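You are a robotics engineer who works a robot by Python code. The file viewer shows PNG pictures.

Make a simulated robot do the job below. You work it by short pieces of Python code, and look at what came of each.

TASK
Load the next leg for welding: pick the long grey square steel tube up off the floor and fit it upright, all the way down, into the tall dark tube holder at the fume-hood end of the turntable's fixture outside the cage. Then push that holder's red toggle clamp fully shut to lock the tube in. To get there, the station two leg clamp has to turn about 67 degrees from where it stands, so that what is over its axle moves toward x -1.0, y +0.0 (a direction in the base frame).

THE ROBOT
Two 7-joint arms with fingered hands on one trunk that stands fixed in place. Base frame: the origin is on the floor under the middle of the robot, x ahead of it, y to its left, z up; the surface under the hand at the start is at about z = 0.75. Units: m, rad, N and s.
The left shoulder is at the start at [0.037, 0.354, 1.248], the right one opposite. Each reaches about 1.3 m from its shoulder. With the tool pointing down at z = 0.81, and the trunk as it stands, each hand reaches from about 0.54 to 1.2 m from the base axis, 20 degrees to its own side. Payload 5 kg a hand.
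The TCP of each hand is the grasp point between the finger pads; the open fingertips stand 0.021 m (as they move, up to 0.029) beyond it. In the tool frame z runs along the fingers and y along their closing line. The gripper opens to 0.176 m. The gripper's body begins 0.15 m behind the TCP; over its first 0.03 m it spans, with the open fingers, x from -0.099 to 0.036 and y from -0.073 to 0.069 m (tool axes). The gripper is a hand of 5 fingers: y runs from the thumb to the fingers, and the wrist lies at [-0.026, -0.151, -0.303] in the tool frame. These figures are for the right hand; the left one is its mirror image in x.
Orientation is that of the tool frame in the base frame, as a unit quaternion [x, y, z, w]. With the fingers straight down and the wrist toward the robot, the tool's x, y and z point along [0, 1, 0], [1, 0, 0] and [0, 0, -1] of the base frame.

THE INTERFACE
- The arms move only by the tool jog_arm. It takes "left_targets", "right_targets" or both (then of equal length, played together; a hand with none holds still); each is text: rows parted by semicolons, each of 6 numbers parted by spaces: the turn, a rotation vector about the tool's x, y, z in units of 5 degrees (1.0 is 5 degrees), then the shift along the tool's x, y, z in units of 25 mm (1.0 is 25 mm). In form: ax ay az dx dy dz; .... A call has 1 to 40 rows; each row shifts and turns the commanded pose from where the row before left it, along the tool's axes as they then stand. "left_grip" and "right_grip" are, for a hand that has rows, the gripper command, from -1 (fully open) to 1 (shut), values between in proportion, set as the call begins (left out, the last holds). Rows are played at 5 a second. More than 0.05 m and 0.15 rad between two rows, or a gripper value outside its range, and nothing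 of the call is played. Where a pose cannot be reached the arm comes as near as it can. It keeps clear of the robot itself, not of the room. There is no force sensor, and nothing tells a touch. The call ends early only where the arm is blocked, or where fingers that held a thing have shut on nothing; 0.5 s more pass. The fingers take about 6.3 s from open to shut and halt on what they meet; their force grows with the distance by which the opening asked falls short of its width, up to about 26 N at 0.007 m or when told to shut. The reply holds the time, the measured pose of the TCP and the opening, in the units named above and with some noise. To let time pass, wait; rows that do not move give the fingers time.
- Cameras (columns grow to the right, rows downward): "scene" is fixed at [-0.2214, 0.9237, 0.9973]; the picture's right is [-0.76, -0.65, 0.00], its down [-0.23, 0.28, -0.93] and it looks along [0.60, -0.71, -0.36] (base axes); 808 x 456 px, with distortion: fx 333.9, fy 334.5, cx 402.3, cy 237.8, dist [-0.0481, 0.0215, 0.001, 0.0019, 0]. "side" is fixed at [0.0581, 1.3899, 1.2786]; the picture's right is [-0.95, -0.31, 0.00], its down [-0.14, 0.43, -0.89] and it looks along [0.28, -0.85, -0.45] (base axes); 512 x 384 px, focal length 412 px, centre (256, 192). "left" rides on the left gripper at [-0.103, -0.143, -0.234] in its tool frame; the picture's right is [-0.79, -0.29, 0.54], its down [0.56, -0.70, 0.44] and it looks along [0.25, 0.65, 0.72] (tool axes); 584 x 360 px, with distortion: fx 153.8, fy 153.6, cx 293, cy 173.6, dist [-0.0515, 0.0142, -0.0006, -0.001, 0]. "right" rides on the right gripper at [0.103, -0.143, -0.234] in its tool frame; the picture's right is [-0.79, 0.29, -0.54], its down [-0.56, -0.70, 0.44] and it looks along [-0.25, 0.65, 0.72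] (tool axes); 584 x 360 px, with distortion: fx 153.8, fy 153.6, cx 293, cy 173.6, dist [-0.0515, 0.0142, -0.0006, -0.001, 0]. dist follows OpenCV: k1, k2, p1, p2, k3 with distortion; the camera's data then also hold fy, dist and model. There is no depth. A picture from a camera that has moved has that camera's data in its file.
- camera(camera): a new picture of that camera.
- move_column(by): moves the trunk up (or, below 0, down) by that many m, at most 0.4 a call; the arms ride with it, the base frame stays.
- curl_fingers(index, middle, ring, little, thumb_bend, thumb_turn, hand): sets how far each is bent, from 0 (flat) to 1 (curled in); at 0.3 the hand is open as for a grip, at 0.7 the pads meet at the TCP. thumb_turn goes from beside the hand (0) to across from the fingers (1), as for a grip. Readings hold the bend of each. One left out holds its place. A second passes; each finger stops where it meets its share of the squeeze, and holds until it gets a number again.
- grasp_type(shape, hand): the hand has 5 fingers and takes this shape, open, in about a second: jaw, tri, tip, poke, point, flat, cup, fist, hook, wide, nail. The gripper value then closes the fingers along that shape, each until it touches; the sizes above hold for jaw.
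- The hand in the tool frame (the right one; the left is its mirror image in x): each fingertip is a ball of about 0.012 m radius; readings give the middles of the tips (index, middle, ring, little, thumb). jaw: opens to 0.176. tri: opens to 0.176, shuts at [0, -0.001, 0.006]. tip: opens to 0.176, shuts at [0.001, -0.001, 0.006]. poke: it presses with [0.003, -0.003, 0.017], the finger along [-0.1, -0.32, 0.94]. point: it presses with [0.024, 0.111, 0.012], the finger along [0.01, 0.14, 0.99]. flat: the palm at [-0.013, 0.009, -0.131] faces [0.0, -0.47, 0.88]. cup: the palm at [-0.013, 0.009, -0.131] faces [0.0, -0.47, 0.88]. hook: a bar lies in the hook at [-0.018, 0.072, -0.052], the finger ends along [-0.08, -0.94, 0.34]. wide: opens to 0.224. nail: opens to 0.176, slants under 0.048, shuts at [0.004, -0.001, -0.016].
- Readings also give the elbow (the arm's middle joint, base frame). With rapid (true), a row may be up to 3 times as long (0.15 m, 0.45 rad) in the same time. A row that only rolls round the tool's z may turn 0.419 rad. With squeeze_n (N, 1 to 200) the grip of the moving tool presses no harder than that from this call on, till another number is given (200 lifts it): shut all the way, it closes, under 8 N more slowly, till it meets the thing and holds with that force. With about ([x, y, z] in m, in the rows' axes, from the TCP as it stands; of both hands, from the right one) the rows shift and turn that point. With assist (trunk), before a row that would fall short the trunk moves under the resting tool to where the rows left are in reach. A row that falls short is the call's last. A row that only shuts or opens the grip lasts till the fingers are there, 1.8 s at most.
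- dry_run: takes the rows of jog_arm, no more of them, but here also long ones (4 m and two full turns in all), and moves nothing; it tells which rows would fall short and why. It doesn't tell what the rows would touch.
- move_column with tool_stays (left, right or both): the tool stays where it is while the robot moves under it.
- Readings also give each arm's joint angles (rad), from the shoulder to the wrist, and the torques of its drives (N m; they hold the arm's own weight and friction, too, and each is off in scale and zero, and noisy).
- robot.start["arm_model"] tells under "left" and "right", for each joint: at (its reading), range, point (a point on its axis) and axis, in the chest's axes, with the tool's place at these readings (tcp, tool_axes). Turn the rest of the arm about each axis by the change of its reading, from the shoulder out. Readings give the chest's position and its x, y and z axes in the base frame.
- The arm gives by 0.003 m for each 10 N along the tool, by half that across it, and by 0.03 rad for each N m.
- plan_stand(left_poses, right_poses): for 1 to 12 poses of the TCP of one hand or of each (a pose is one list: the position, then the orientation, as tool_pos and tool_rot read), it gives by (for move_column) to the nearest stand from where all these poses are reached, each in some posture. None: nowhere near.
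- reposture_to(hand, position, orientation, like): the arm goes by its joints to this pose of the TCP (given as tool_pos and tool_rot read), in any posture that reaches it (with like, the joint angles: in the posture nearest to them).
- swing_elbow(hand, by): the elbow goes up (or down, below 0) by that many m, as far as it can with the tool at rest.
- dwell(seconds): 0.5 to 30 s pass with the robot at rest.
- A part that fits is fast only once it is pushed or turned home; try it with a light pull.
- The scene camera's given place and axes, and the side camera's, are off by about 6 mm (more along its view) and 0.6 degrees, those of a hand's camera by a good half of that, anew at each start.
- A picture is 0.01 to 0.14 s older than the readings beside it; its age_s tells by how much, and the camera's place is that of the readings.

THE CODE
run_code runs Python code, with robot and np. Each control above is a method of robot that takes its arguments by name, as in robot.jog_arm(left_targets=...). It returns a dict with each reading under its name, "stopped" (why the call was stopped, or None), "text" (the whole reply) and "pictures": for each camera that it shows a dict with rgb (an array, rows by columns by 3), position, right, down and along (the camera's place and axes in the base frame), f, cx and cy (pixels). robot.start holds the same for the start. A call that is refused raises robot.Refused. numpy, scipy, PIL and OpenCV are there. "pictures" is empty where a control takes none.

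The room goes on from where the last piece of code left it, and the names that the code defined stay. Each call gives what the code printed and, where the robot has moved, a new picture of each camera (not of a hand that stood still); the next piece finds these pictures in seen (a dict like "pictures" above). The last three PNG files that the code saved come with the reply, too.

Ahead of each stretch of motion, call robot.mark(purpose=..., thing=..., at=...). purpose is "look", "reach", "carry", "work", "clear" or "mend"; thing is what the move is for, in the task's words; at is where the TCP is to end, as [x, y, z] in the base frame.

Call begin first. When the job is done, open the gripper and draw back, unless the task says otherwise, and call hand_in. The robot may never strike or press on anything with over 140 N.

Request:
begin()

```text
The code runs in /workdir/runs/start0.
t: 0.0
left_tool_pos: [0.6458, 0.4104, 1.0514]
left_tool_rot: [0.707, 0.707, 0.0, -0.001]
left_grip_width: 0.1754
left_shape: jaw
left_bend: [0.3, 0.3, 0.3, 0.3, 0.3, 0.97]
left_fingertips: [[-0.0113, 0.0994, 0.0058], [0.0189, 0.1001, 0.0069], [0.0486, 0.1007, 0.0001], [0.075, 0.098, -0.0319], [-0.0003, -0.1005, 0.0041]]
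left_joint angles: [0.84, 0.766, -0.239, 2.3, 0.885, -2.026, 0.714]
left_joint torques: [30.75, 20.52, 15.46, 8.08, -3.8, 5.73, -0.43]
left_elbow: [0.3181, 0.6936, 1.0125]
right_tool_pos: [0.8959, -0.1931, 1.0979]
right_tool_rot: [0.708, 0.706, 0.0, 0.001]
right_grip_width: 0.1756
right_shape: jaw
right_bend: [0.3, 0.3, 0.3, 0.3, 0.3, 0.97]
right_fingertips: [[0.0106, 0.1002, 0.0062], [-0.0192, 0.0998, 0.0063], [-0.0486, 0.1011, -0.0001], [-0.0748, 0.0983, -0.0318], [-0.0001, -0.1014, 0.003]]
right_joint angles: [1.353, 0.382, -0.792, 1.606, 0.7, -1.796, 0.763]
right_joint torques: [72.35, -1.64, 24.23, 15.01, -3.13, 3.28, -0.66]
right_elbow: [0.5, -0.5153, 1.1366]
trunk travel left (down, up): [-0.407, 0.394]
chest position: [0.0358, -0.0004, 1.2493]
chest axes: [[0.9967, -0.0004, -0.081], [0.0004, 1.0, -0.0001], [0.081, 0.0001, 0.9967]]
at 0 s; pictures: scene, right, left, side
```

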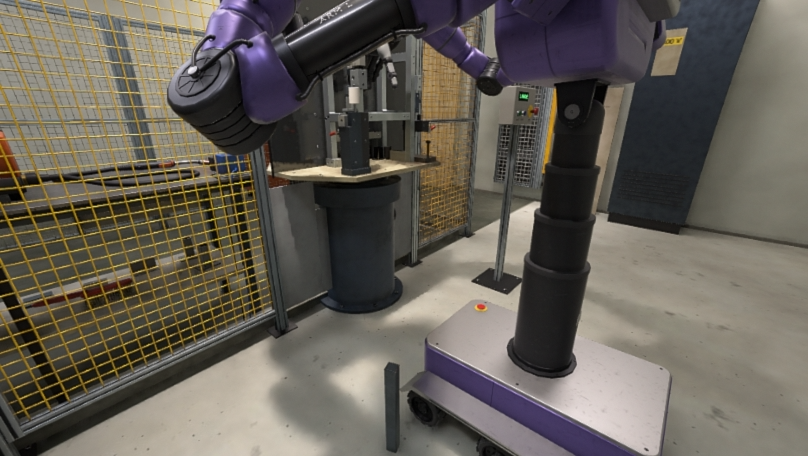

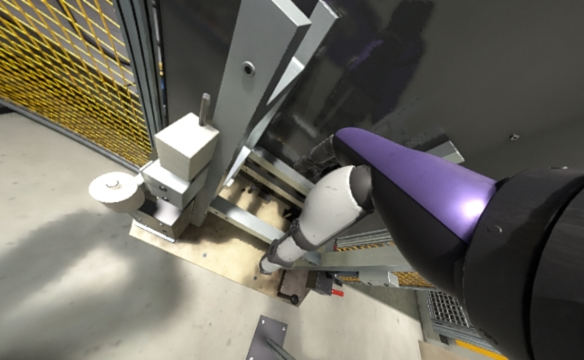

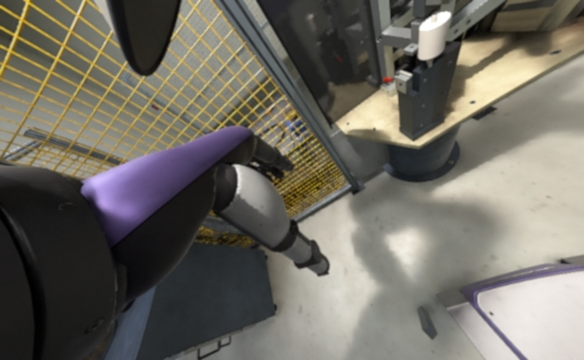

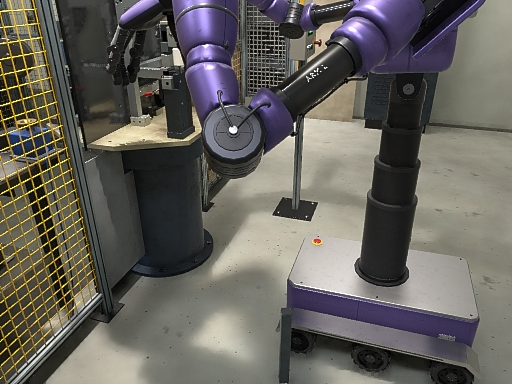

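```python
from PIL import Image
import cv2, os
st=robot.start
print(st.keys())
for k,v in st.items():
    if k not in('pictures',): print(k, v if k!='text' else '')
for k,p in st['pictures'].items():
    print(k,{a:(b if a!='rgb' else b.shape) for a,b in p.items()})
def crop(p,x0,y0,x1,y1,s,name):
    im=Image.fromarray(p['rgb']).crop((x0,y0,x1,y1)).resize((int((x1-x0)*s),int((y1-y0)*s)),Image.BICUBIC)
    im.save(name)
P=st['pictures']
crop(P['scene'],260,20,460,200,5,'a.png')
crop(P['right'],60,60,360,330,4,'b.png')
crop(P['left'],330,0,530,170,5,'c.png')
print(os.getcwd())
```

```text
dict_keys(['stopped', 'text', 't', 'left_tool_pos', 'left_tool_rot', 'left_grip_width', 'left_shape', 'left_bend', 'left_fingertips', 'left_joint angles', 'left_joint torques', 'left_elbow', 'right_tool_pos', 'right_tool_rot', 'right_grip_width', 'right_shape', 'right_bend', 'right_fingertips', 'right_joint angles', 'right_joint torques', 'right_elbow', 'trunk travel left (down, up)', 'chest position', 'chest axes', 'pictures', 'arm_model'])
stopped None
text 
t 0.0
left_tool_pos [0.6458, 0.4104, 1.0514]
left_tool_rot [0.707, 0.707, 0.0, -0.001]
left_grip_width 0.1754
left_shape jaw
left_bend [0.3, 0.3, 0.3, 0.3, 0.3, 0.97]
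left_fingertips [[-0.0113, 0.0994, 0.0058], [0.0189, 0.1001, 0.0069], [0.0486, 0.1007, 0.0001], [0.075, 0.098, -0.0319], [-0.0003, -0.1005, 0.0041]]
left_joint angles [0.84, 0.766, -0.239, 2.3, 0.885, -2.026, 0.714]
left_joint torques [30.75, 20.52, 15.46, 8.08, -3.8, 5.73, -0.43]
left_elbow [0.3181, 0.6936, 1.0125]
right_tool_pos [0.8959, -0.1931, 1.0979]
right_tool_rot [0.708, 0.706, 0.0, 0.001]
right_grip_width 0.1756
right_shape jaw
right_bend [0.3, 0.3, 0.3, 0.3, 0.3, 0.97]
right_fingertips [[0.0106, 0.1002, 0.0062], [-0.0192, 0.0998, 0.0063], [-0.0486, 0.1011, -0.0001], [-0.0748, 0.0983, -0.0318], [-0.0001, -0.1014, 0.003]]
right_joint angles [1.353, 0.382, -0.792, 1.606, 0.7, -1.796, 0.763]
right_joint torques [72.35, -1.64, 24.23, 15.01, -3.13, 3.28, -0.66]
right_elbow [0.5, -0.5153, 1.1366]
trunk travel left (down, up) [-0.407, 0.394]
chest position [0.0358, -0.0004, 1.2493]
chest axes [[0.9967, -0.0004, -0.081], [0.0004, 1.0, -0.0001], [0.081, 0.0001, 0.9967]]
arm_model {'left': {'at': [0.8402, 0.76568, -0.23963, 2.30069, 0.88436, -2.02615, 0.71401], 'range': [[-1.15192, 2.96706], [-0.40143, 2.56563], [-2.56563, 2.56563], [0.03491, 2.51327], [-2.86234, 2.86234], [-2.00713, 2.00713], [-3.00197, 3.00197]], 'point': [[0.0019, 0.2683, -0.0005], [0.0019, 0.354, -0.0005], [0.0834, 0.4578, -0.0714], [0.3014, 0.6937, -0.2138], [0.3652, 0.6215, -0.0962], [0.4295, 0.4368, 0.1486], [0.4666, 0.4369, 0.1079]], 'axis': [[0.0, -1.0, -0.0001], [0.6564, -0.0001, 0.7544], [-0.5439, -0.693, 0.4732], [0.3521, -0.7003, -0.6209], [-0.2051, 0.5896, -0.7812], [-0.4832, -0.7551, -0.443], [-0.6742, -0.0018, 0.7385]], 'slides': [False, False, False, False, False, False, False], 'tcp': [0.608, 0.4112, -0.1386], 'tool_axes': [[-0.0006, 1.0, 0.002], [0.9956, 0.0004, 0.094], [0.094, 0.002, -0.9956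]]}, 'right': {'at': [1.35193, 0.38153, -0.79238, 1.6064, 0.7004, -1.79647, 0.76271], 'range': [[-1.15192, 2.96706], [-0.40143, 2.56563], [-2.56563, 2.56563], [0.03491, 2.51327], [-2.86234, 2.86234], [-2.00713, 2.00713], [-3.00197, 3.00197]], 'point': [[0.0019, -0.2685, -0.0006], [0.0019, -0.3542, -0.0006], [0.138, -0.41, -0.0288], [0.4704, -0.5158, -0.0714], [0.5588, -0.4293, 0.0169], [0.6746, -0.2183, 0.2175], [0.7117, -0.2183, 0.1769]], 'axis': [[0.0, -1.0, -0.0001], [-0.203, 0.0001, -0.9792], [0.9088, -0.3724, -0.1884], [-0.1115, -0.6517, 0.7502], [0.3696, 0.6736, 0.6401], [0.5093, -0.723, 0.4668], [0.6748, -0.0011, -0.738]], 'slides': [False, False, False, False, False, False, False], 'tcp': [0.8533, -0.1924, -0.0695], 'tool_axes': [[0.0007, 1.0, -0.0008], [0.9955, -0.0006, 0.0948], [0.0948, -0.0009, -0.9955]]}}
scene {'position': array([-0.2214,  0.9237,  0.9973]), 'right': array([-0.7624, -0.6471,  0.    ]), 'down': array([-0.2337,  0.2754, -0.9325]), 'along': array([ 0.6034, -0.7109, -0.3612]), 'f': 333.9, 'cx': 402.3, 'cy': 237.8, 'fy': 334.5, 'dist': array([-0.0481,  0.0215,  0.001 ,  0.0019,  0.    ]), 'model': 'radial', 'age_s': 0.105, 'rgb': (456, 808, 3)}
right {'position': array([ 0.7522, -0.0887,  1.3311]), 'right': array([ 0.2873, -0.7902,  0.5414]), 'down': array([-0.702 , -0.5582, -0.4422]), 'along': array([ 0.6516, -0.253 , -0.715 ]), 'f': 153.8, 'cx': 293.0, 'cy': 173.6, 'fy': 153.6, 'dist': array([-0.0515,  0.0142, -0.0006, -0.001 ,  0.    ]), 'model': 'radial', 'age_s': 0.107, 'rgb': (360, 584, 3)}
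left {'position': array([0.5023, 0.3073, 1.2866]), 'right': array([-0.2859, -0.7905, -0.5415]), 'down': array([-0.704 ,  0.5567, -0.441 ]), 'along': array([ 0.6501,  0.2551, -0.7158]), 'f': 153.8, 'cx': 293.0, 'cy': 173.6, 'fy': 153.6, 'dist': array([-0.0515,  0.0142, -0.0006, -0.001 ,  0.    ]), 'model': 'radial', 'age_s': 0.076, 'rgb': (360, 584, 3)}
side {'position': array([0.0581, 1.3899, 1.2786]), 'right': array([-0.9496, -0.3134,  0.    ]), 'down': array([-0.1421,  0.4305, -0.8914]), 'along': array([ 0.2794, -0.8465, -0.4533]), 'f': 412.3, 'cx': 256.0, 'cy': 192.0, 'age_s': 0.093, 'rgb': (384, 512, 3)}
/workdir/runs/start0
at 0 s; pictures: a.png, b.png, c.png
```

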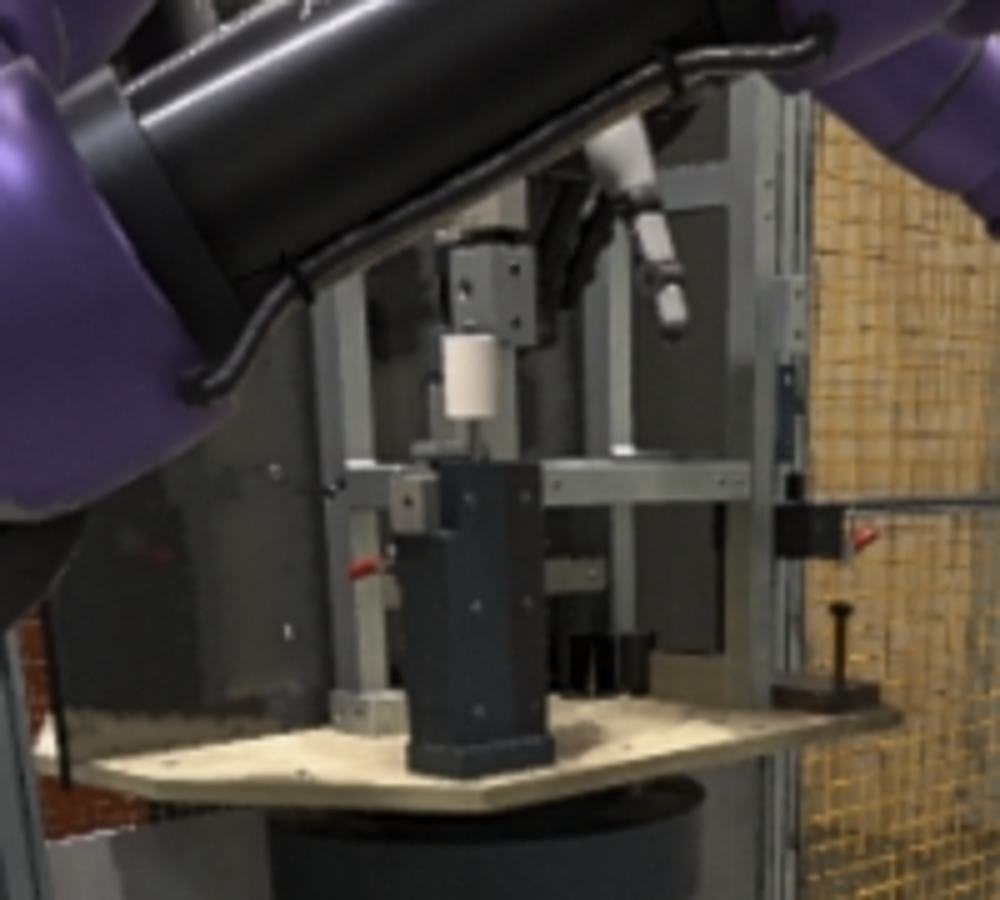

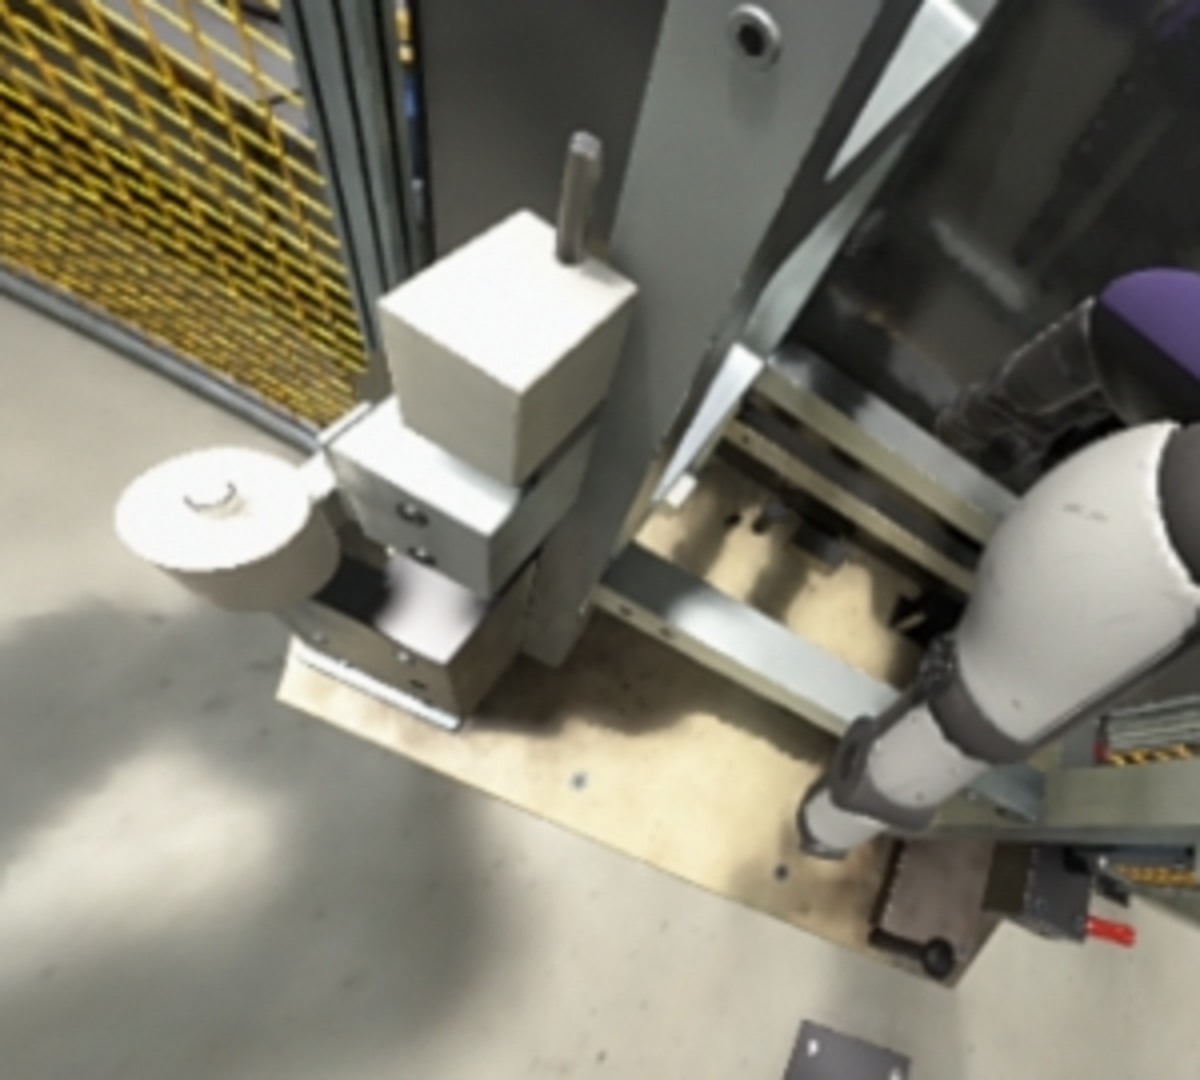

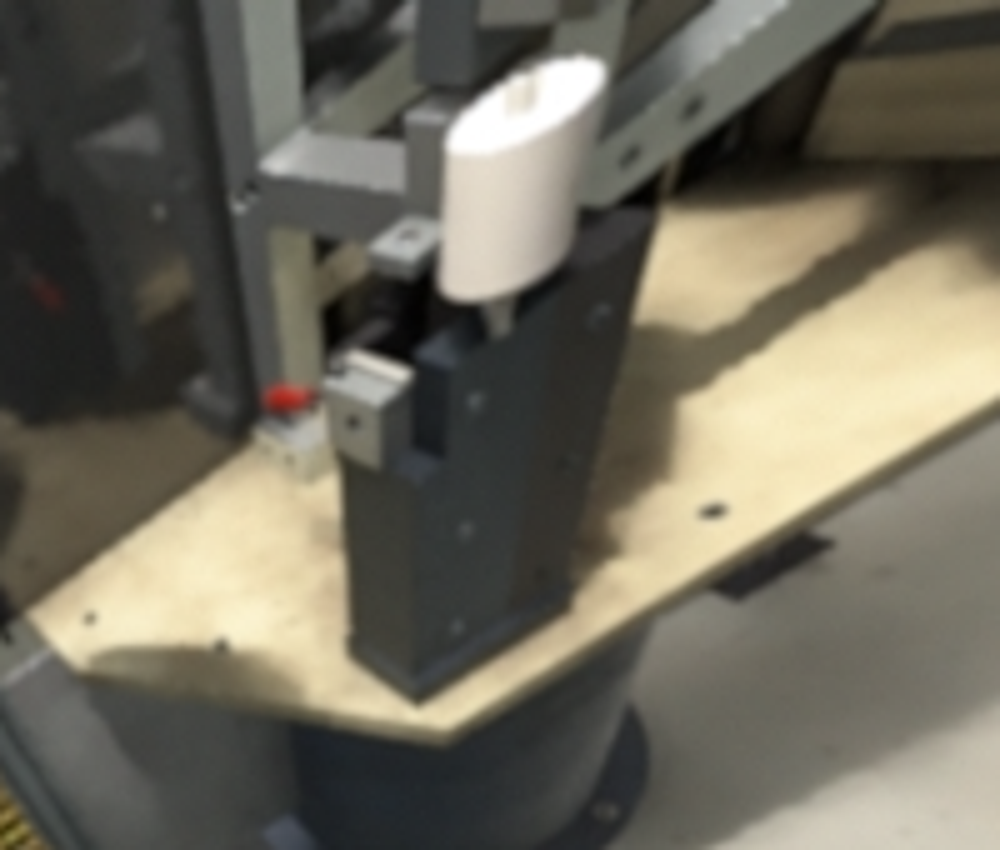

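```python
crop(P['side'],80,0,240,170,6,'a.png')
crop(P['side'],240,280,340,384,8,'b.png')
crop(P['scene'],350,346,460,456,8,'c.png')
```

```text
at 0 s; pictures: a.png, b.png, c.png
```

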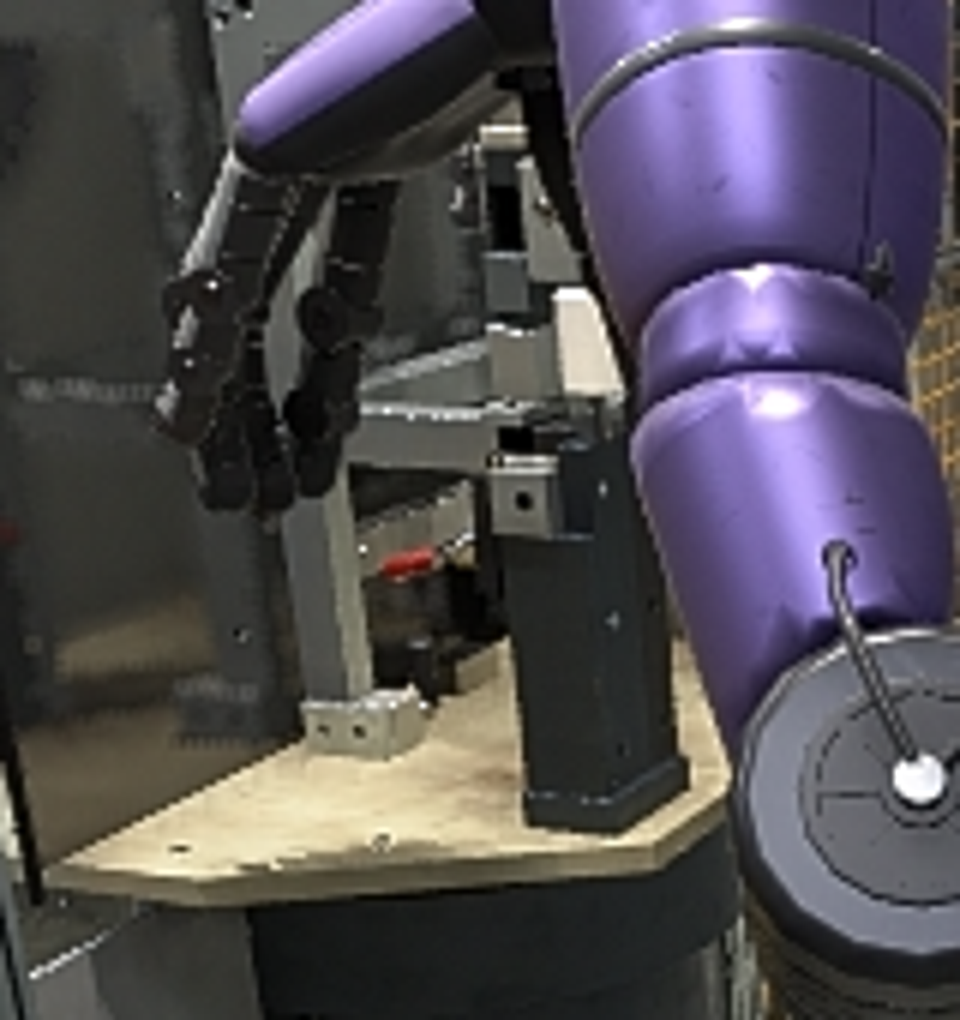

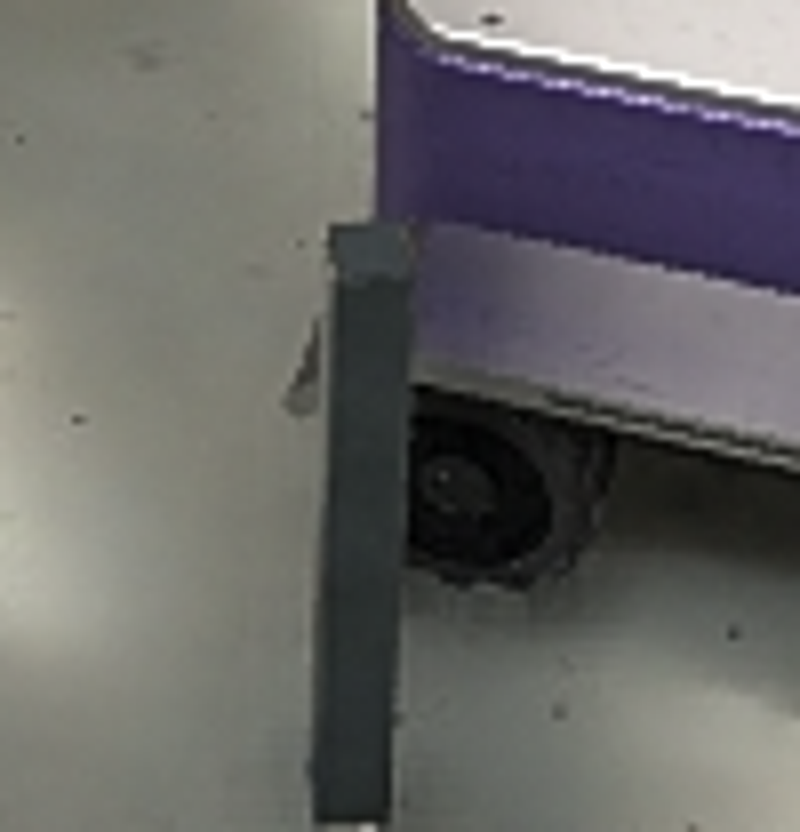

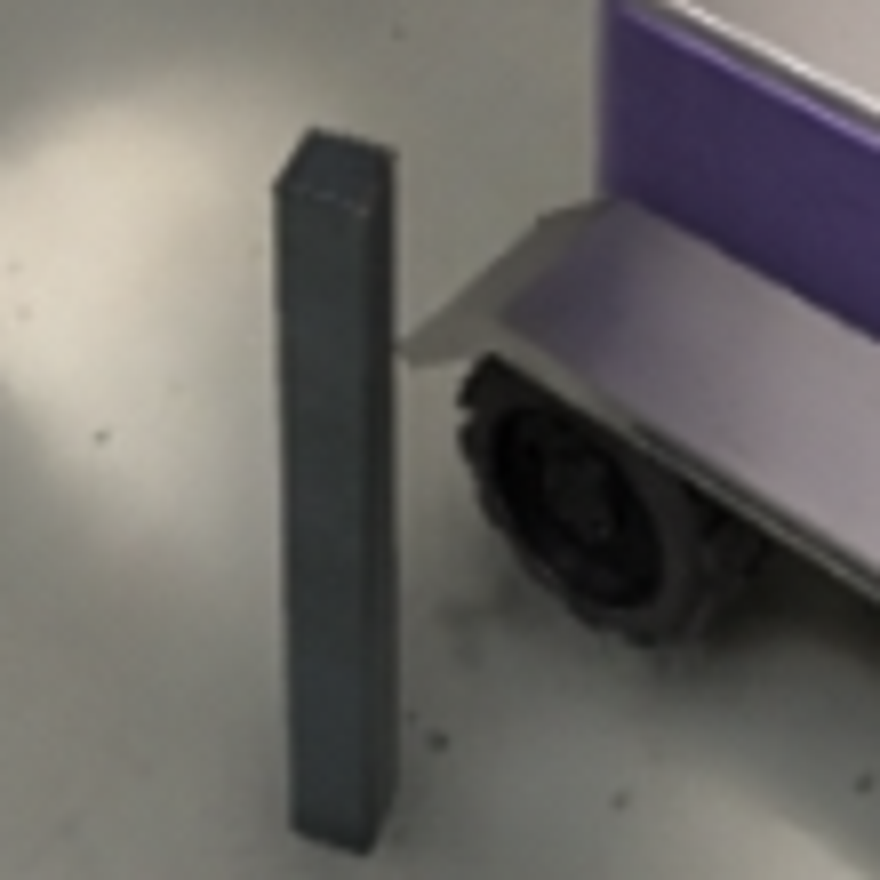

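```python
from scipy.spatial.transform import Rotation as Rot
def K(p): return np.array([[p['f'],0,p['cx']],[0,p.get('fy',p['f']),p['cy']],[0,0,1.]])
def D(p): return np.array(p.get('dist',np.zeros(5)),float)
def RC(p): return np.array([p['right'],p['down'],p['along']],float)
def ray(p,u,v):
    n=cv2.undistortPointsIter(np.array([[[u,v]]],float),K(p),D(p),None,None,(3,100,1e-9))[0,0]
    d=RC(p).T@np.array([n[0],n[1],1]); return np.array(p['position'],float),d/np.linalg.norm(d)
def proj(p,X):
    X=np.atleast_2d(np.array(X,float)); c=(X-np.array(p['position']))@RC(p).T
    uv,_=cv2.projectPoints(c,np.zeros(3),np.zeros(3),K(p),D(p)); return uv[:,0,:]
def tri(obs):
    A=np.zeros((3,3));b=np.zeros(3)
    for p,u,v in obs:
        o,d=ray(p,u,v);M=np.eye(3)-np.outer(d,d);A+=M;b+=M@o
    X=np.linalg.solve(A,b)
    return X.round(4),[ (proj(p,X)[0]-[u,v]).round(1).tolist() for p,u,v in obs]
def onz(p,u,v,z):
    o,d=ray(p,u,v); return (o+d*(z-o[2])/d[2]).round(4)
S,SD,L,R=P['scene'],P['side'],P['left'],P['right']
def c2(x0,y0,s): return lambda x,y:(x0+x/s-.5,y0+y/s-.5)
sc=c2(350,346,8); sd=c2(240,280,8)
for q in [(293,828),(368,855),(398,790)]: print('bottom',onz(S,*sc(*q),0))
print('top ctr',tri([(S,*sc(336,168)),(SD,*sd(372,252))]))
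for z in (0.3,0.32):
  for q in [(275,187),(313,128),(396,150),(364,211)]: print(z,onz(S,*sc(*q),z))
  for q in [(331,226),(411,222),(413,277),(335,282)]: print(z,'sd',onz(SD,*sd(*q),z))
a=c2(260,20,5); sd=c2(80,0,6); l=c2(330,0,5); r=c2(60,60,4)
print('red',tri([(S,*a(364,568)),(SD,*sd(408,563)),(L,*l(286,398))]))
print('roller top',tri([(S,*a(471,336)),(L,*l(525,102)),(R,*r(212,508))]))
print('blk hole',tri([(S,*a(408,500)),(SD,*sd(524,500)),(L,*l(352,421))]))
print('holder base corner',tri([(S,*a(461,779)),(SD,*sd(618,833)),(L,*l(418,705))]))
print('holder base corner2',tri([(S,*a(408,771)),(SD,*sd(526,824)),(L,*l(349,655))]))
print('holder base corner3',tri([(S,*a(555,763)),(SD,*sd(690,786)),(L,*l(571,608))]))
print('table corner',tri([(S,*a(486,797)),(SD,*sd(657,846)),(L,*l(447,728))]))
crop(L,380,270,480,360,8,'a.png')
```

```text
bottom [0.2902 0.4013 0.    ]
bottom [0.2603 0.3905 0.    ]
bottom [0.2693 0.362  0.    ]
top ctr (array([0.2902, 0.3698, 0.3084]), [[-0.1, 0.8], [-0.1, -0.7]])
0.3 [0.3085 0.382  0.3   ]
0.3 [0.3185 0.3507 0.3   ]
0.3 [0.2876 0.3394 0.3   ]
0.3 [0.2762 0.3701 0.3   ]
0.3 sd [0.3115 0.3543 0.3   ]
0.3 sd [0.2801 0.3414 0.3   ]
0.3 sd [0.2715 0.3726 0.3   ]
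0.3 sd [0.3014 0.3855 0.3   ]
0.32 [0.2933 0.3976 0.32  ]
0.32 [0.303  0.3672 0.32  ]
0.32 [0.273  0.3562 0.32  ]
0.32 [0.262  0.3859 0.32  ]
0.32 sd [0.3064 0.3754 0.32  ]
0.32 sd [0.2756 0.3628 0.32  ]
0.32 sd [0.2671 0.3934 0.32  ]
0.32 sd [0.2964 0.406  0.32  ]
red (array([0.954 , 0.0069, 0.9005]), [[-1.8, 0.9], [0.4, -1.2], [1.8, -0.4]])
roller top (array([0.7906, 0.0218, 1.0819]), [[-2.0, -1.4], [0.9, 1.2], [2.9, 5.1]])
blk hole (array([0.841 , 0.0479, 0.9569]), [[-1.7, 1.1], [0.5, -1.4], [2.0, -0.4]])
holder base corner (array([0.7964, 0.0457, 0.7466]), [[-1.4, 0.9], [0.7, -0.8], [0.9, -0.3]])
holder base corner2 (array([0.863 , 0.045 , 0.7452]), [[-1.4, 0.8], [0.8, -0.8], [0.8, -0.4]])
holder base corner3 (array([ 0.7981, -0.0621,  0.7439]), [[-1.1, 0.9], [0.7, -0.8], [0.8, -0.4]])
table corner (array([0.7738, 0.0405, 0.7363]), [[-1.5, 0.3], [0.3, -0.2], [1.7, -0.3]])
at 0 s; pictures: a.png
```

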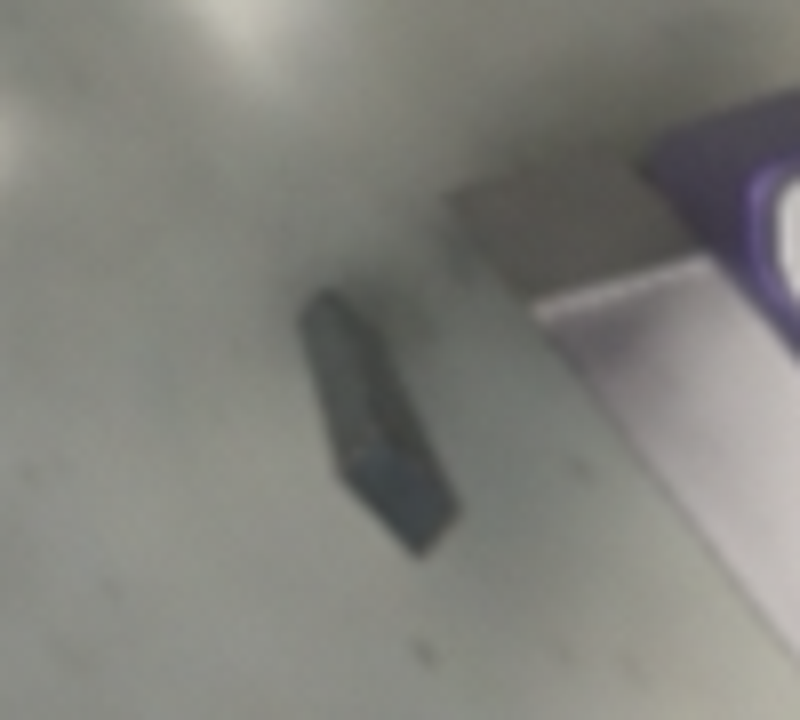

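```python
def avg(cam,n=8):
    ps=[robot.camera(camera=cam) for _ in range(n)]
    qs=[p['pictures'][cam] for p in ps]
    q=dict(qs[-1]); q['rgb']=np.mean([x['rgb'].astype(float) for x in qs],0)
    for k in('position','right','down','along'): q[k]=np.mean([x[k] for x in qs],0)
    q['rd']=ps[-1]
    return q
def crop(p,x0,y0,x1,y1,s,name,g=1.0,pts=None,lines=None,grid=False):
    from PIL import ImageDraw
    a=np.clip(np.array(p['rgb'],float)/255,0,1)[y0:y1,x0:x1]**g*255
    a=cv2.resize(a.astype(np.float32),None,fx=s,fy=s,interpolation=cv2.INTER_CUBIC)
    im=Image.fromarray(np.clip(a,0,255).astype(np.uint8)); d=ImageDraw.Draw(im)
    f=lambda X:[((u+.5-x0)*s,(v+.5-y0)*s) for u,v in proj(p,X)]
    if pts is not None:
        for x,y in f(pts): d.ellipse((x-2,y-2,x+2,y+2),outline=(0,255,0))
    if lines is not None:
        for ln in lines: d.line(f(ln),fill=(0,255,255),width=1)
    im.save(name)
A0={c:avg(c) for c in('scene','side','left','right')}
print(A0['left']['rd']['t'])
crop(A0['left'],370,0,480,110,9,'a.png',0.55)
crop(A0['side'],135,35,205,110,13,'b.png',0.55)
crop(A0['scene'],320,55,390,145,11,'c.png',0.55)
```

```text
Traceback (most recent call last):
  File "code4", line 21, in <module>
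    print(A0['left']['rd']['t'])
          ~~~~~~~~~~~~~~~~^^^^^
KeyError: 't'
at 0 s; pictures: none, as the robot has not moved
```

```python
print(A0['left']['rd'].keys(), A0['left']['rd']['text'])
crop(A0['left'],370,0,480,110,9,'a.png',0.55)
crop(A0['side'],135,35,205,110,13,'b.png',0.55)
crop(A0['scene'],320,55,390,145,11,'c.png',0.55)
```

```text
dict_keys(['stopped', 'text', 'taken', 'pictures']) taken
at 0 s; pictures: a.png, b.png, c.png
```

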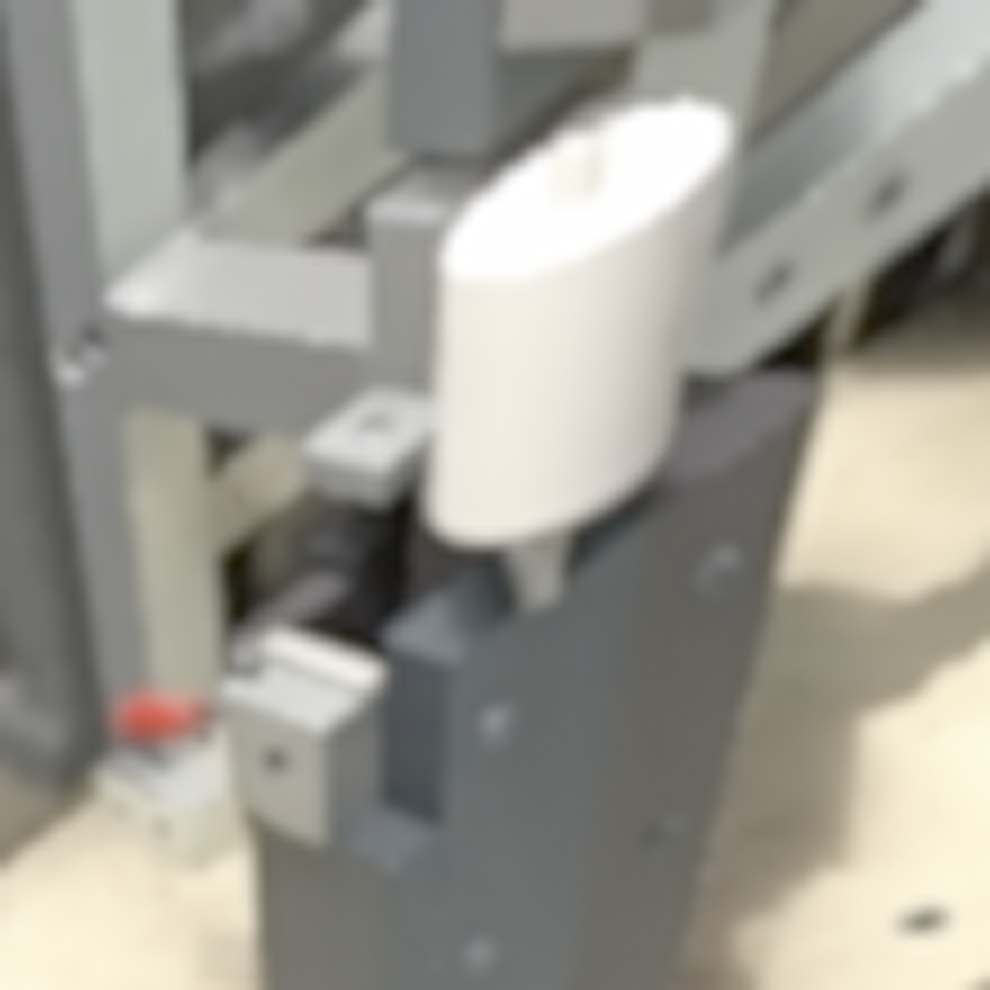

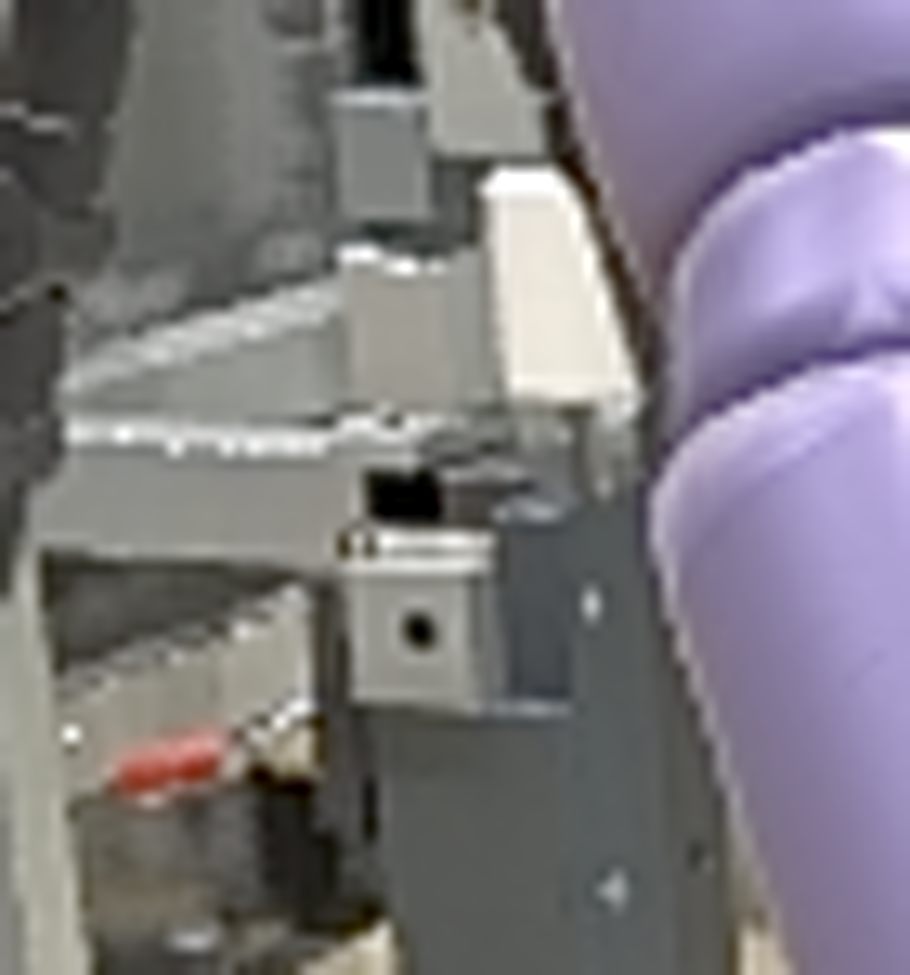

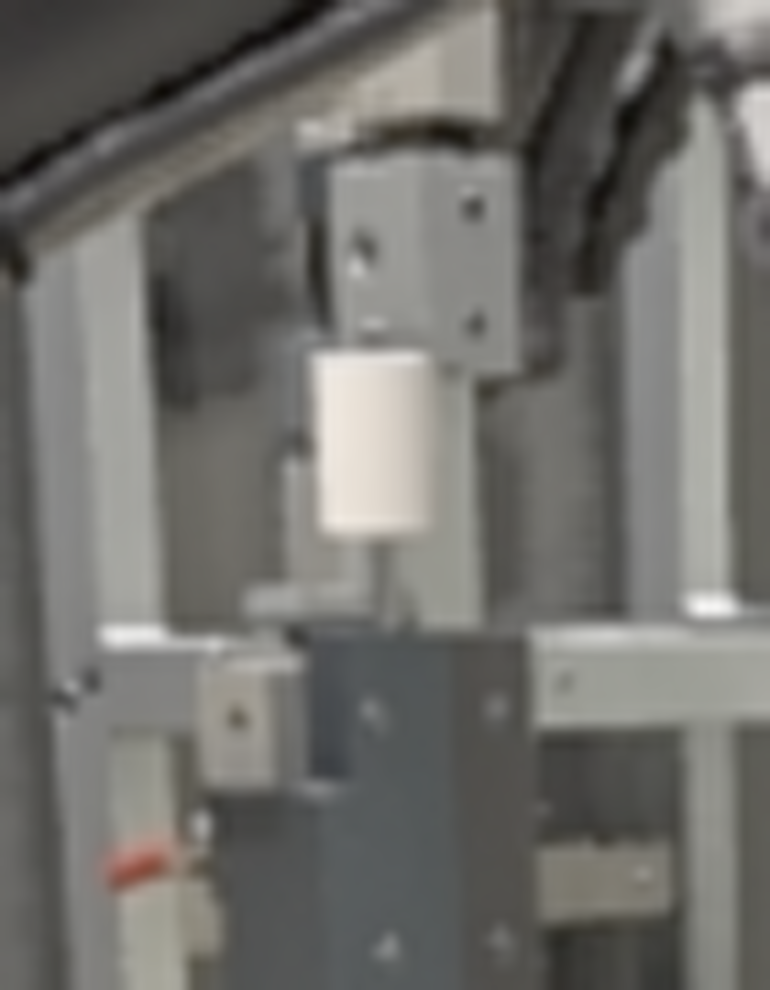

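```python
crop(A0['right'],80,85,240,255,6,'a.png',0.9)
crop(A0['right'],270,255,360,315,11,'b.png',0.6)
crop(A0['left'],0,0,584,360,2,'c.png',0.7)
```

```text
at 0 s; pictures: a.png, b.png, c.png
```

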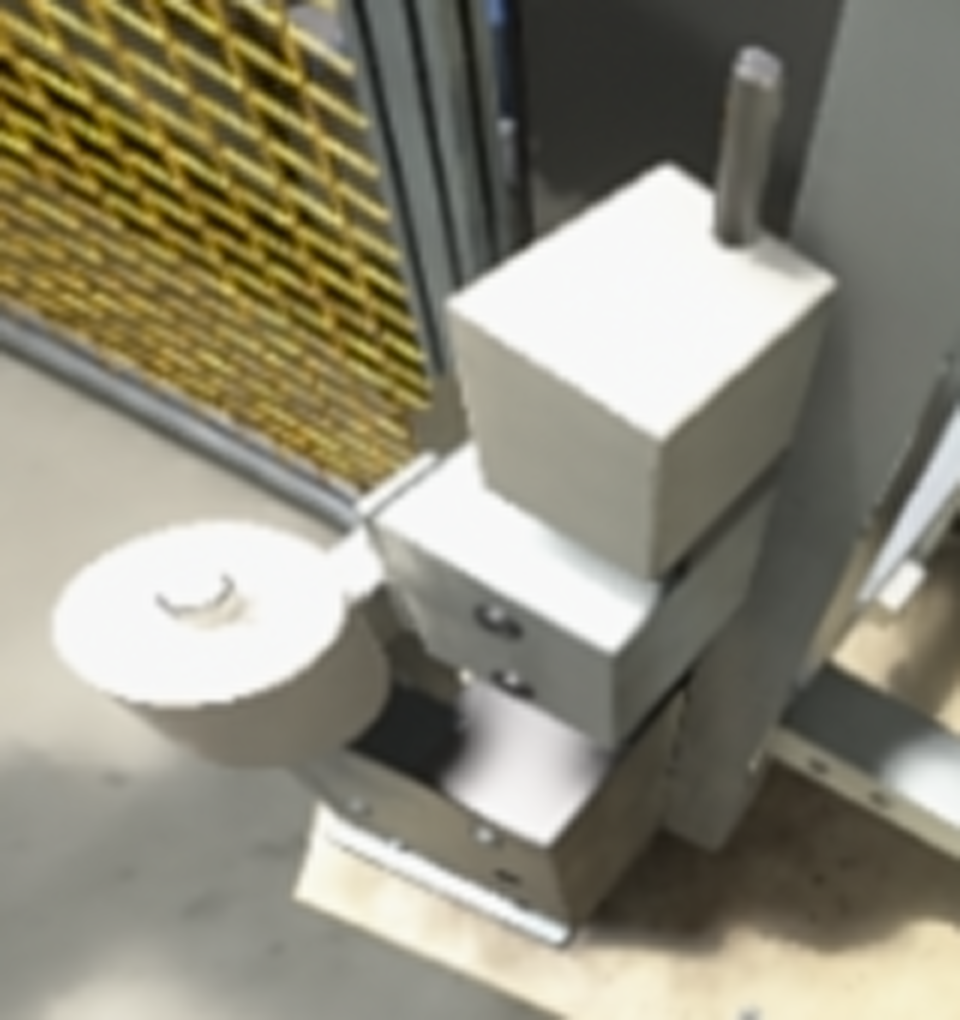

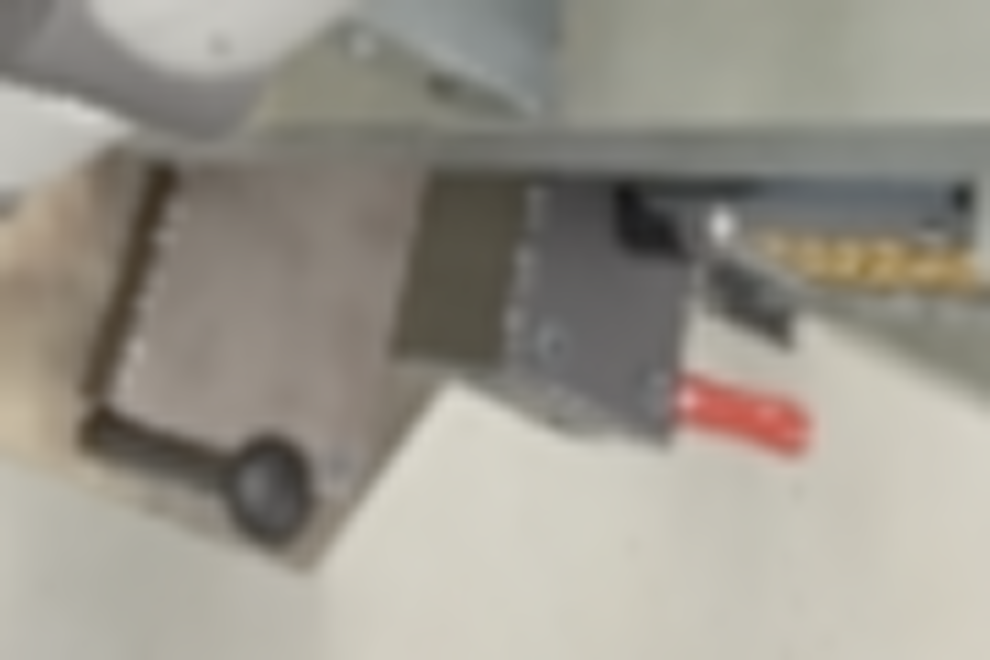

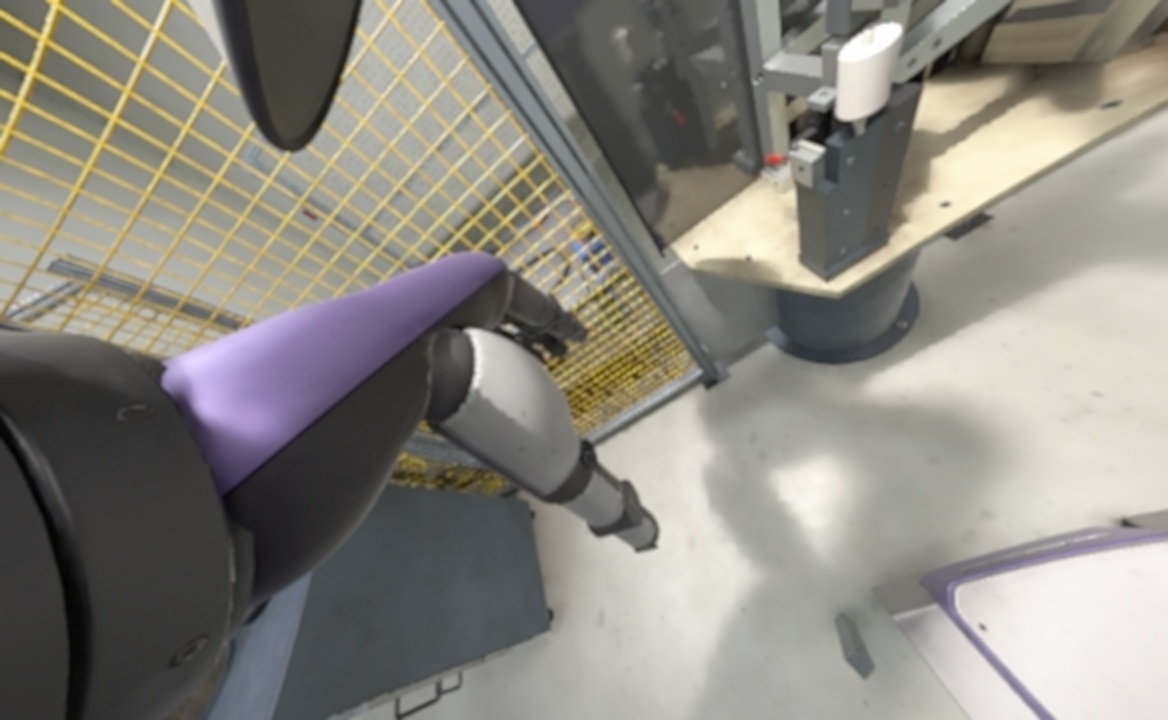

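```python
from scipy.optimize import least_squares
S,SD,L,R=A0['scene'],A0['side'],A0['left'],A0['right']
r6=c2(80,85,6); s11=c2(320,55,11); l9=c2(370,0,9); d13=c2(135,35,13)
a=c2(260,20,5); sd=c2(80,0,6); l=c2(330,0,5); r=c2(60,60,4); r11=c2(270,255,11)
sc=c2(350,346,8); sd8=c2(240,280,8); l8=c2(380,270,8)
OBS={
'b2_top_mm':[('S',s11(521,152)),('R',r6(612,652))],
'b2_bot_mm':[('S',s11(522,372)),('R',r6(610,750))],
'b2_top_mp':[('S',s11(422,152)),('R',r6(367,520))],
'b2_s1':[('S',s11(473,207)),('R',r6(498,620))],
'b2_s2':[('S',s11(476,324)),('R',r6(513,683))],
'h_top_mm':[('S',s11(528,632)),('R',r6(552,845)),('L',l9(826,375))],
'h_s1':[('S',s11(497,707)),('R',r6(485,835)),('L',l9(718,566))],
'h_s2':[('S',s11(501,938)),('R',r6(507,877)),('L',l9(663,832))],
'h_s3':[('S',s11(373,712)),('L',l9(496,720)),('D',d13(591,603))],
'h_s4':[('S',s11(388,945)),('L',l9(479,952)),('D',d13(612,888))],
'red':[('S',s11(140,866)),('D',d13(167,766)),('L',l9(158,717))],
'blkhole':[('S',s11(238,718)),('D',d13(420,629)),('L',l9(275,759))],
'smallblk':[('L',l9(374,424)),('D',d13(392,418))],
'base_mp':[('S',a(461,779)),('D',sd(618,833)),('L',l(418,705))],
'base_pp':[('S',a(408,771)),('D',sd(526,824)),('L',l(349,655))],
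'base_mm':[('S',a(555,763)),('D',sd(690,786)),('L',l(571,608)),('R',r6(567,948))],
'tab_c':[('S',a(486,795)),('D',sd(657,846)),('L',l(447,728)),('R',r6(294,895))],
'tab_h1':[('S',a(628,747)),('L',l(712,511)),('R',r(578,780))],
'tab_h2':[('S',a(303,774)),('L',l(222,645)),('D',sd(381,841))],
'tab_h3':[('S',a(171,764)),('L',l(90,618)),('D',sd(180,849))],
'red2':[('S',a(872,535)),('R',r11(795,428))],
'knob':[('S',a(841,607)),('R',r11(270,488))],
'tube':[('S',sc(336,169)),('D',sd8(372,252)),('L',l8(400,497))],
}
def adj(p,x):
    q=dict(p); Rm=Rot.from_rotvec(x[3:6]).as_matrix()
    q['position']=np.array(p['position'])+RC(p).T@x[:3]
    M=Rm.T@RC(p); q['right'],q['down'],q['along']=M
    return q
cams={'S':S,'D':SD,'L':L,'R':R}; names=list(OBS)
X0=np.array([tri([(cams[c],*uv) for c,uv in OBS[n]])[0] for n in names])
sig={'S':[.004,.004,.008]+[.007]*3,'D':[.004,.004,.008]+[.007]*3,'L':[.0025,.0025,.004]+[.004]*3,'R':[.0025,.0025,.004]+[.004]*3}
def res(x):
    cs={c:adj(cams[c],x[6*i:6*i+6]) for i,c in enumerate('SDLR')}
    o=[x[6*i:6*i+6]/sig[c] for i,c in enumerate('SDLR')]
    X=x[24:].reshape(-1,3)
    for j,n in enumerate(names):
        for c,uv in OBS[n]: o.append((proj(cs[c],X[j])[0]-uv)/0.4)
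    return np.concatenate(o)
so=least_squares(res,np.r_[np.zeros(24),X0.ravel()],loss='soft_l1',x_scale=0.01)
print(so.x[:24].reshape(4,6).round(4))
CS={c:adj(cams[c],so.x[6*i:6*i+6]) for i,c in enumerate('SDLR')}
for n in names: print(n,*tri([(CS[c],*uv) for c,uv in OBS[n]]))
```

```text
[[-0.0001 -0.001   0.0017  0.0023 -0.0108 -0.0019]
 [ 0.0001 -0.001   0.0006  0.0031 -0.0011  0.0047]
 [-0.0013  0.002   0.0055 -0.001  -0.0031  0.0032]
 [ 0.0018  0.0011 -0.0001 -0.0032  0.0021 -0.0033]]
b2_top_mm [ 0.8049 -0.0516  1.1495] [[-0.1, -0.0], [0.1, 0.4]]
b2_bot_mm [ 0.8066 -0.0504  1.0786] [[-0.1, -0.0], [0.0, 0.2]]
b2_top_mp [ 0.8059 -0.0077  1.1458] [[0.2, 0.1], [-0.2, -0.7]]
b2_s1 [ 0.8057 -0.0291  1.1305] [[-0.0, -0.0], [0.0, 0.1]]
b2_s2 [ 0.8061 -0.029   1.0932] [[-0.0, -0.0], [-0.0, 0.1]]
h_top_mm [ 0.797  -0.0414  0.9923] [[0.1, -0.2], [0.3, -0.5], [-0.1, 0.7]]
h_s1 [ 0.7938 -0.0209  0.966 ] [[-0.1, 0.1], [-0.2, 0.1], [0.1, -0.3]]
h_s2 [ 0.7943 -0.0207  0.8861] [[0.2, 0.2], [-0.3, -0.1], [-0.2, -0.2]]
h_s3 [0.7949 0.0353 0.9663] [[0.1, -0.1], [-0.4, 0.0], [0.1, 0.1]]
h_s4 [0.7951 0.0347 0.887 ] [[-0.1, 0.2], [-0.4, -0.1], [0.4, -0.2]]
red [0.9436 0.0258 0.9088] [[-0.0, 0.0], [0.1, -0.0], [-0.1, -0.0]]
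blkhole [0.8326 0.0654 0.964 ] [[-0.1, 0.1], [-0.1, -0.2], [0.2, 0.1]]
smallblk [0.8689 0.0065 1.0084] [[-0.0, 0.0], [-0.0, -0.0]]
base_mp [0.7913 0.0616 0.7569] [[0.0, -0.1], [-0.0, 0.0], [-0.0, 0.0]]
base_pp [0.8564 0.0615 0.7558] [[0.1, -0.1], [0.1, 0.1], [-0.3, -0.0]]
base_mm [ 0.7918 -0.0423  0.7552] [[0.2, -0.0], [-0.1, -0.0], [-0.1, 0.1], [-0.1, -0.1]]
tab_c [0.7671 0.0597 0.7492] [[-0.4, -0.7], [-0.4, 0.3], [0.4, 0.6], [0.6, 0.6]]
tab_h1 [ 0.7958 -0.1322  0.7562] [[-0.2, 0.0], [0.2, -0.1], [-0.0, 0.1]]
tab_h2 [0.9334 0.11   0.752 ] [[0.0, -0.2], [-0.0, -0.0], [0.0, 0.2]]
tab_h3 [1.0432 0.1653 0.7552] [[-0.1, 0.0], [0.2, 0.1], [-0.1, -0.1]]
red2 [ 0.8344 -0.5403  0.9179] [[0.0, -0.0], [-0.0, -0.0]]
knob [ 0.7781 -0.4136  0.8571] [[-0.1, 0.0], [0.1, 0.2]]
tube [0.2907 0.3823 0.3237] [[0.0, 0.1], [-0.0, -0.1], [-0.1, -0.0]]
at 0 s; pictures: none, as the robot has not moved
```

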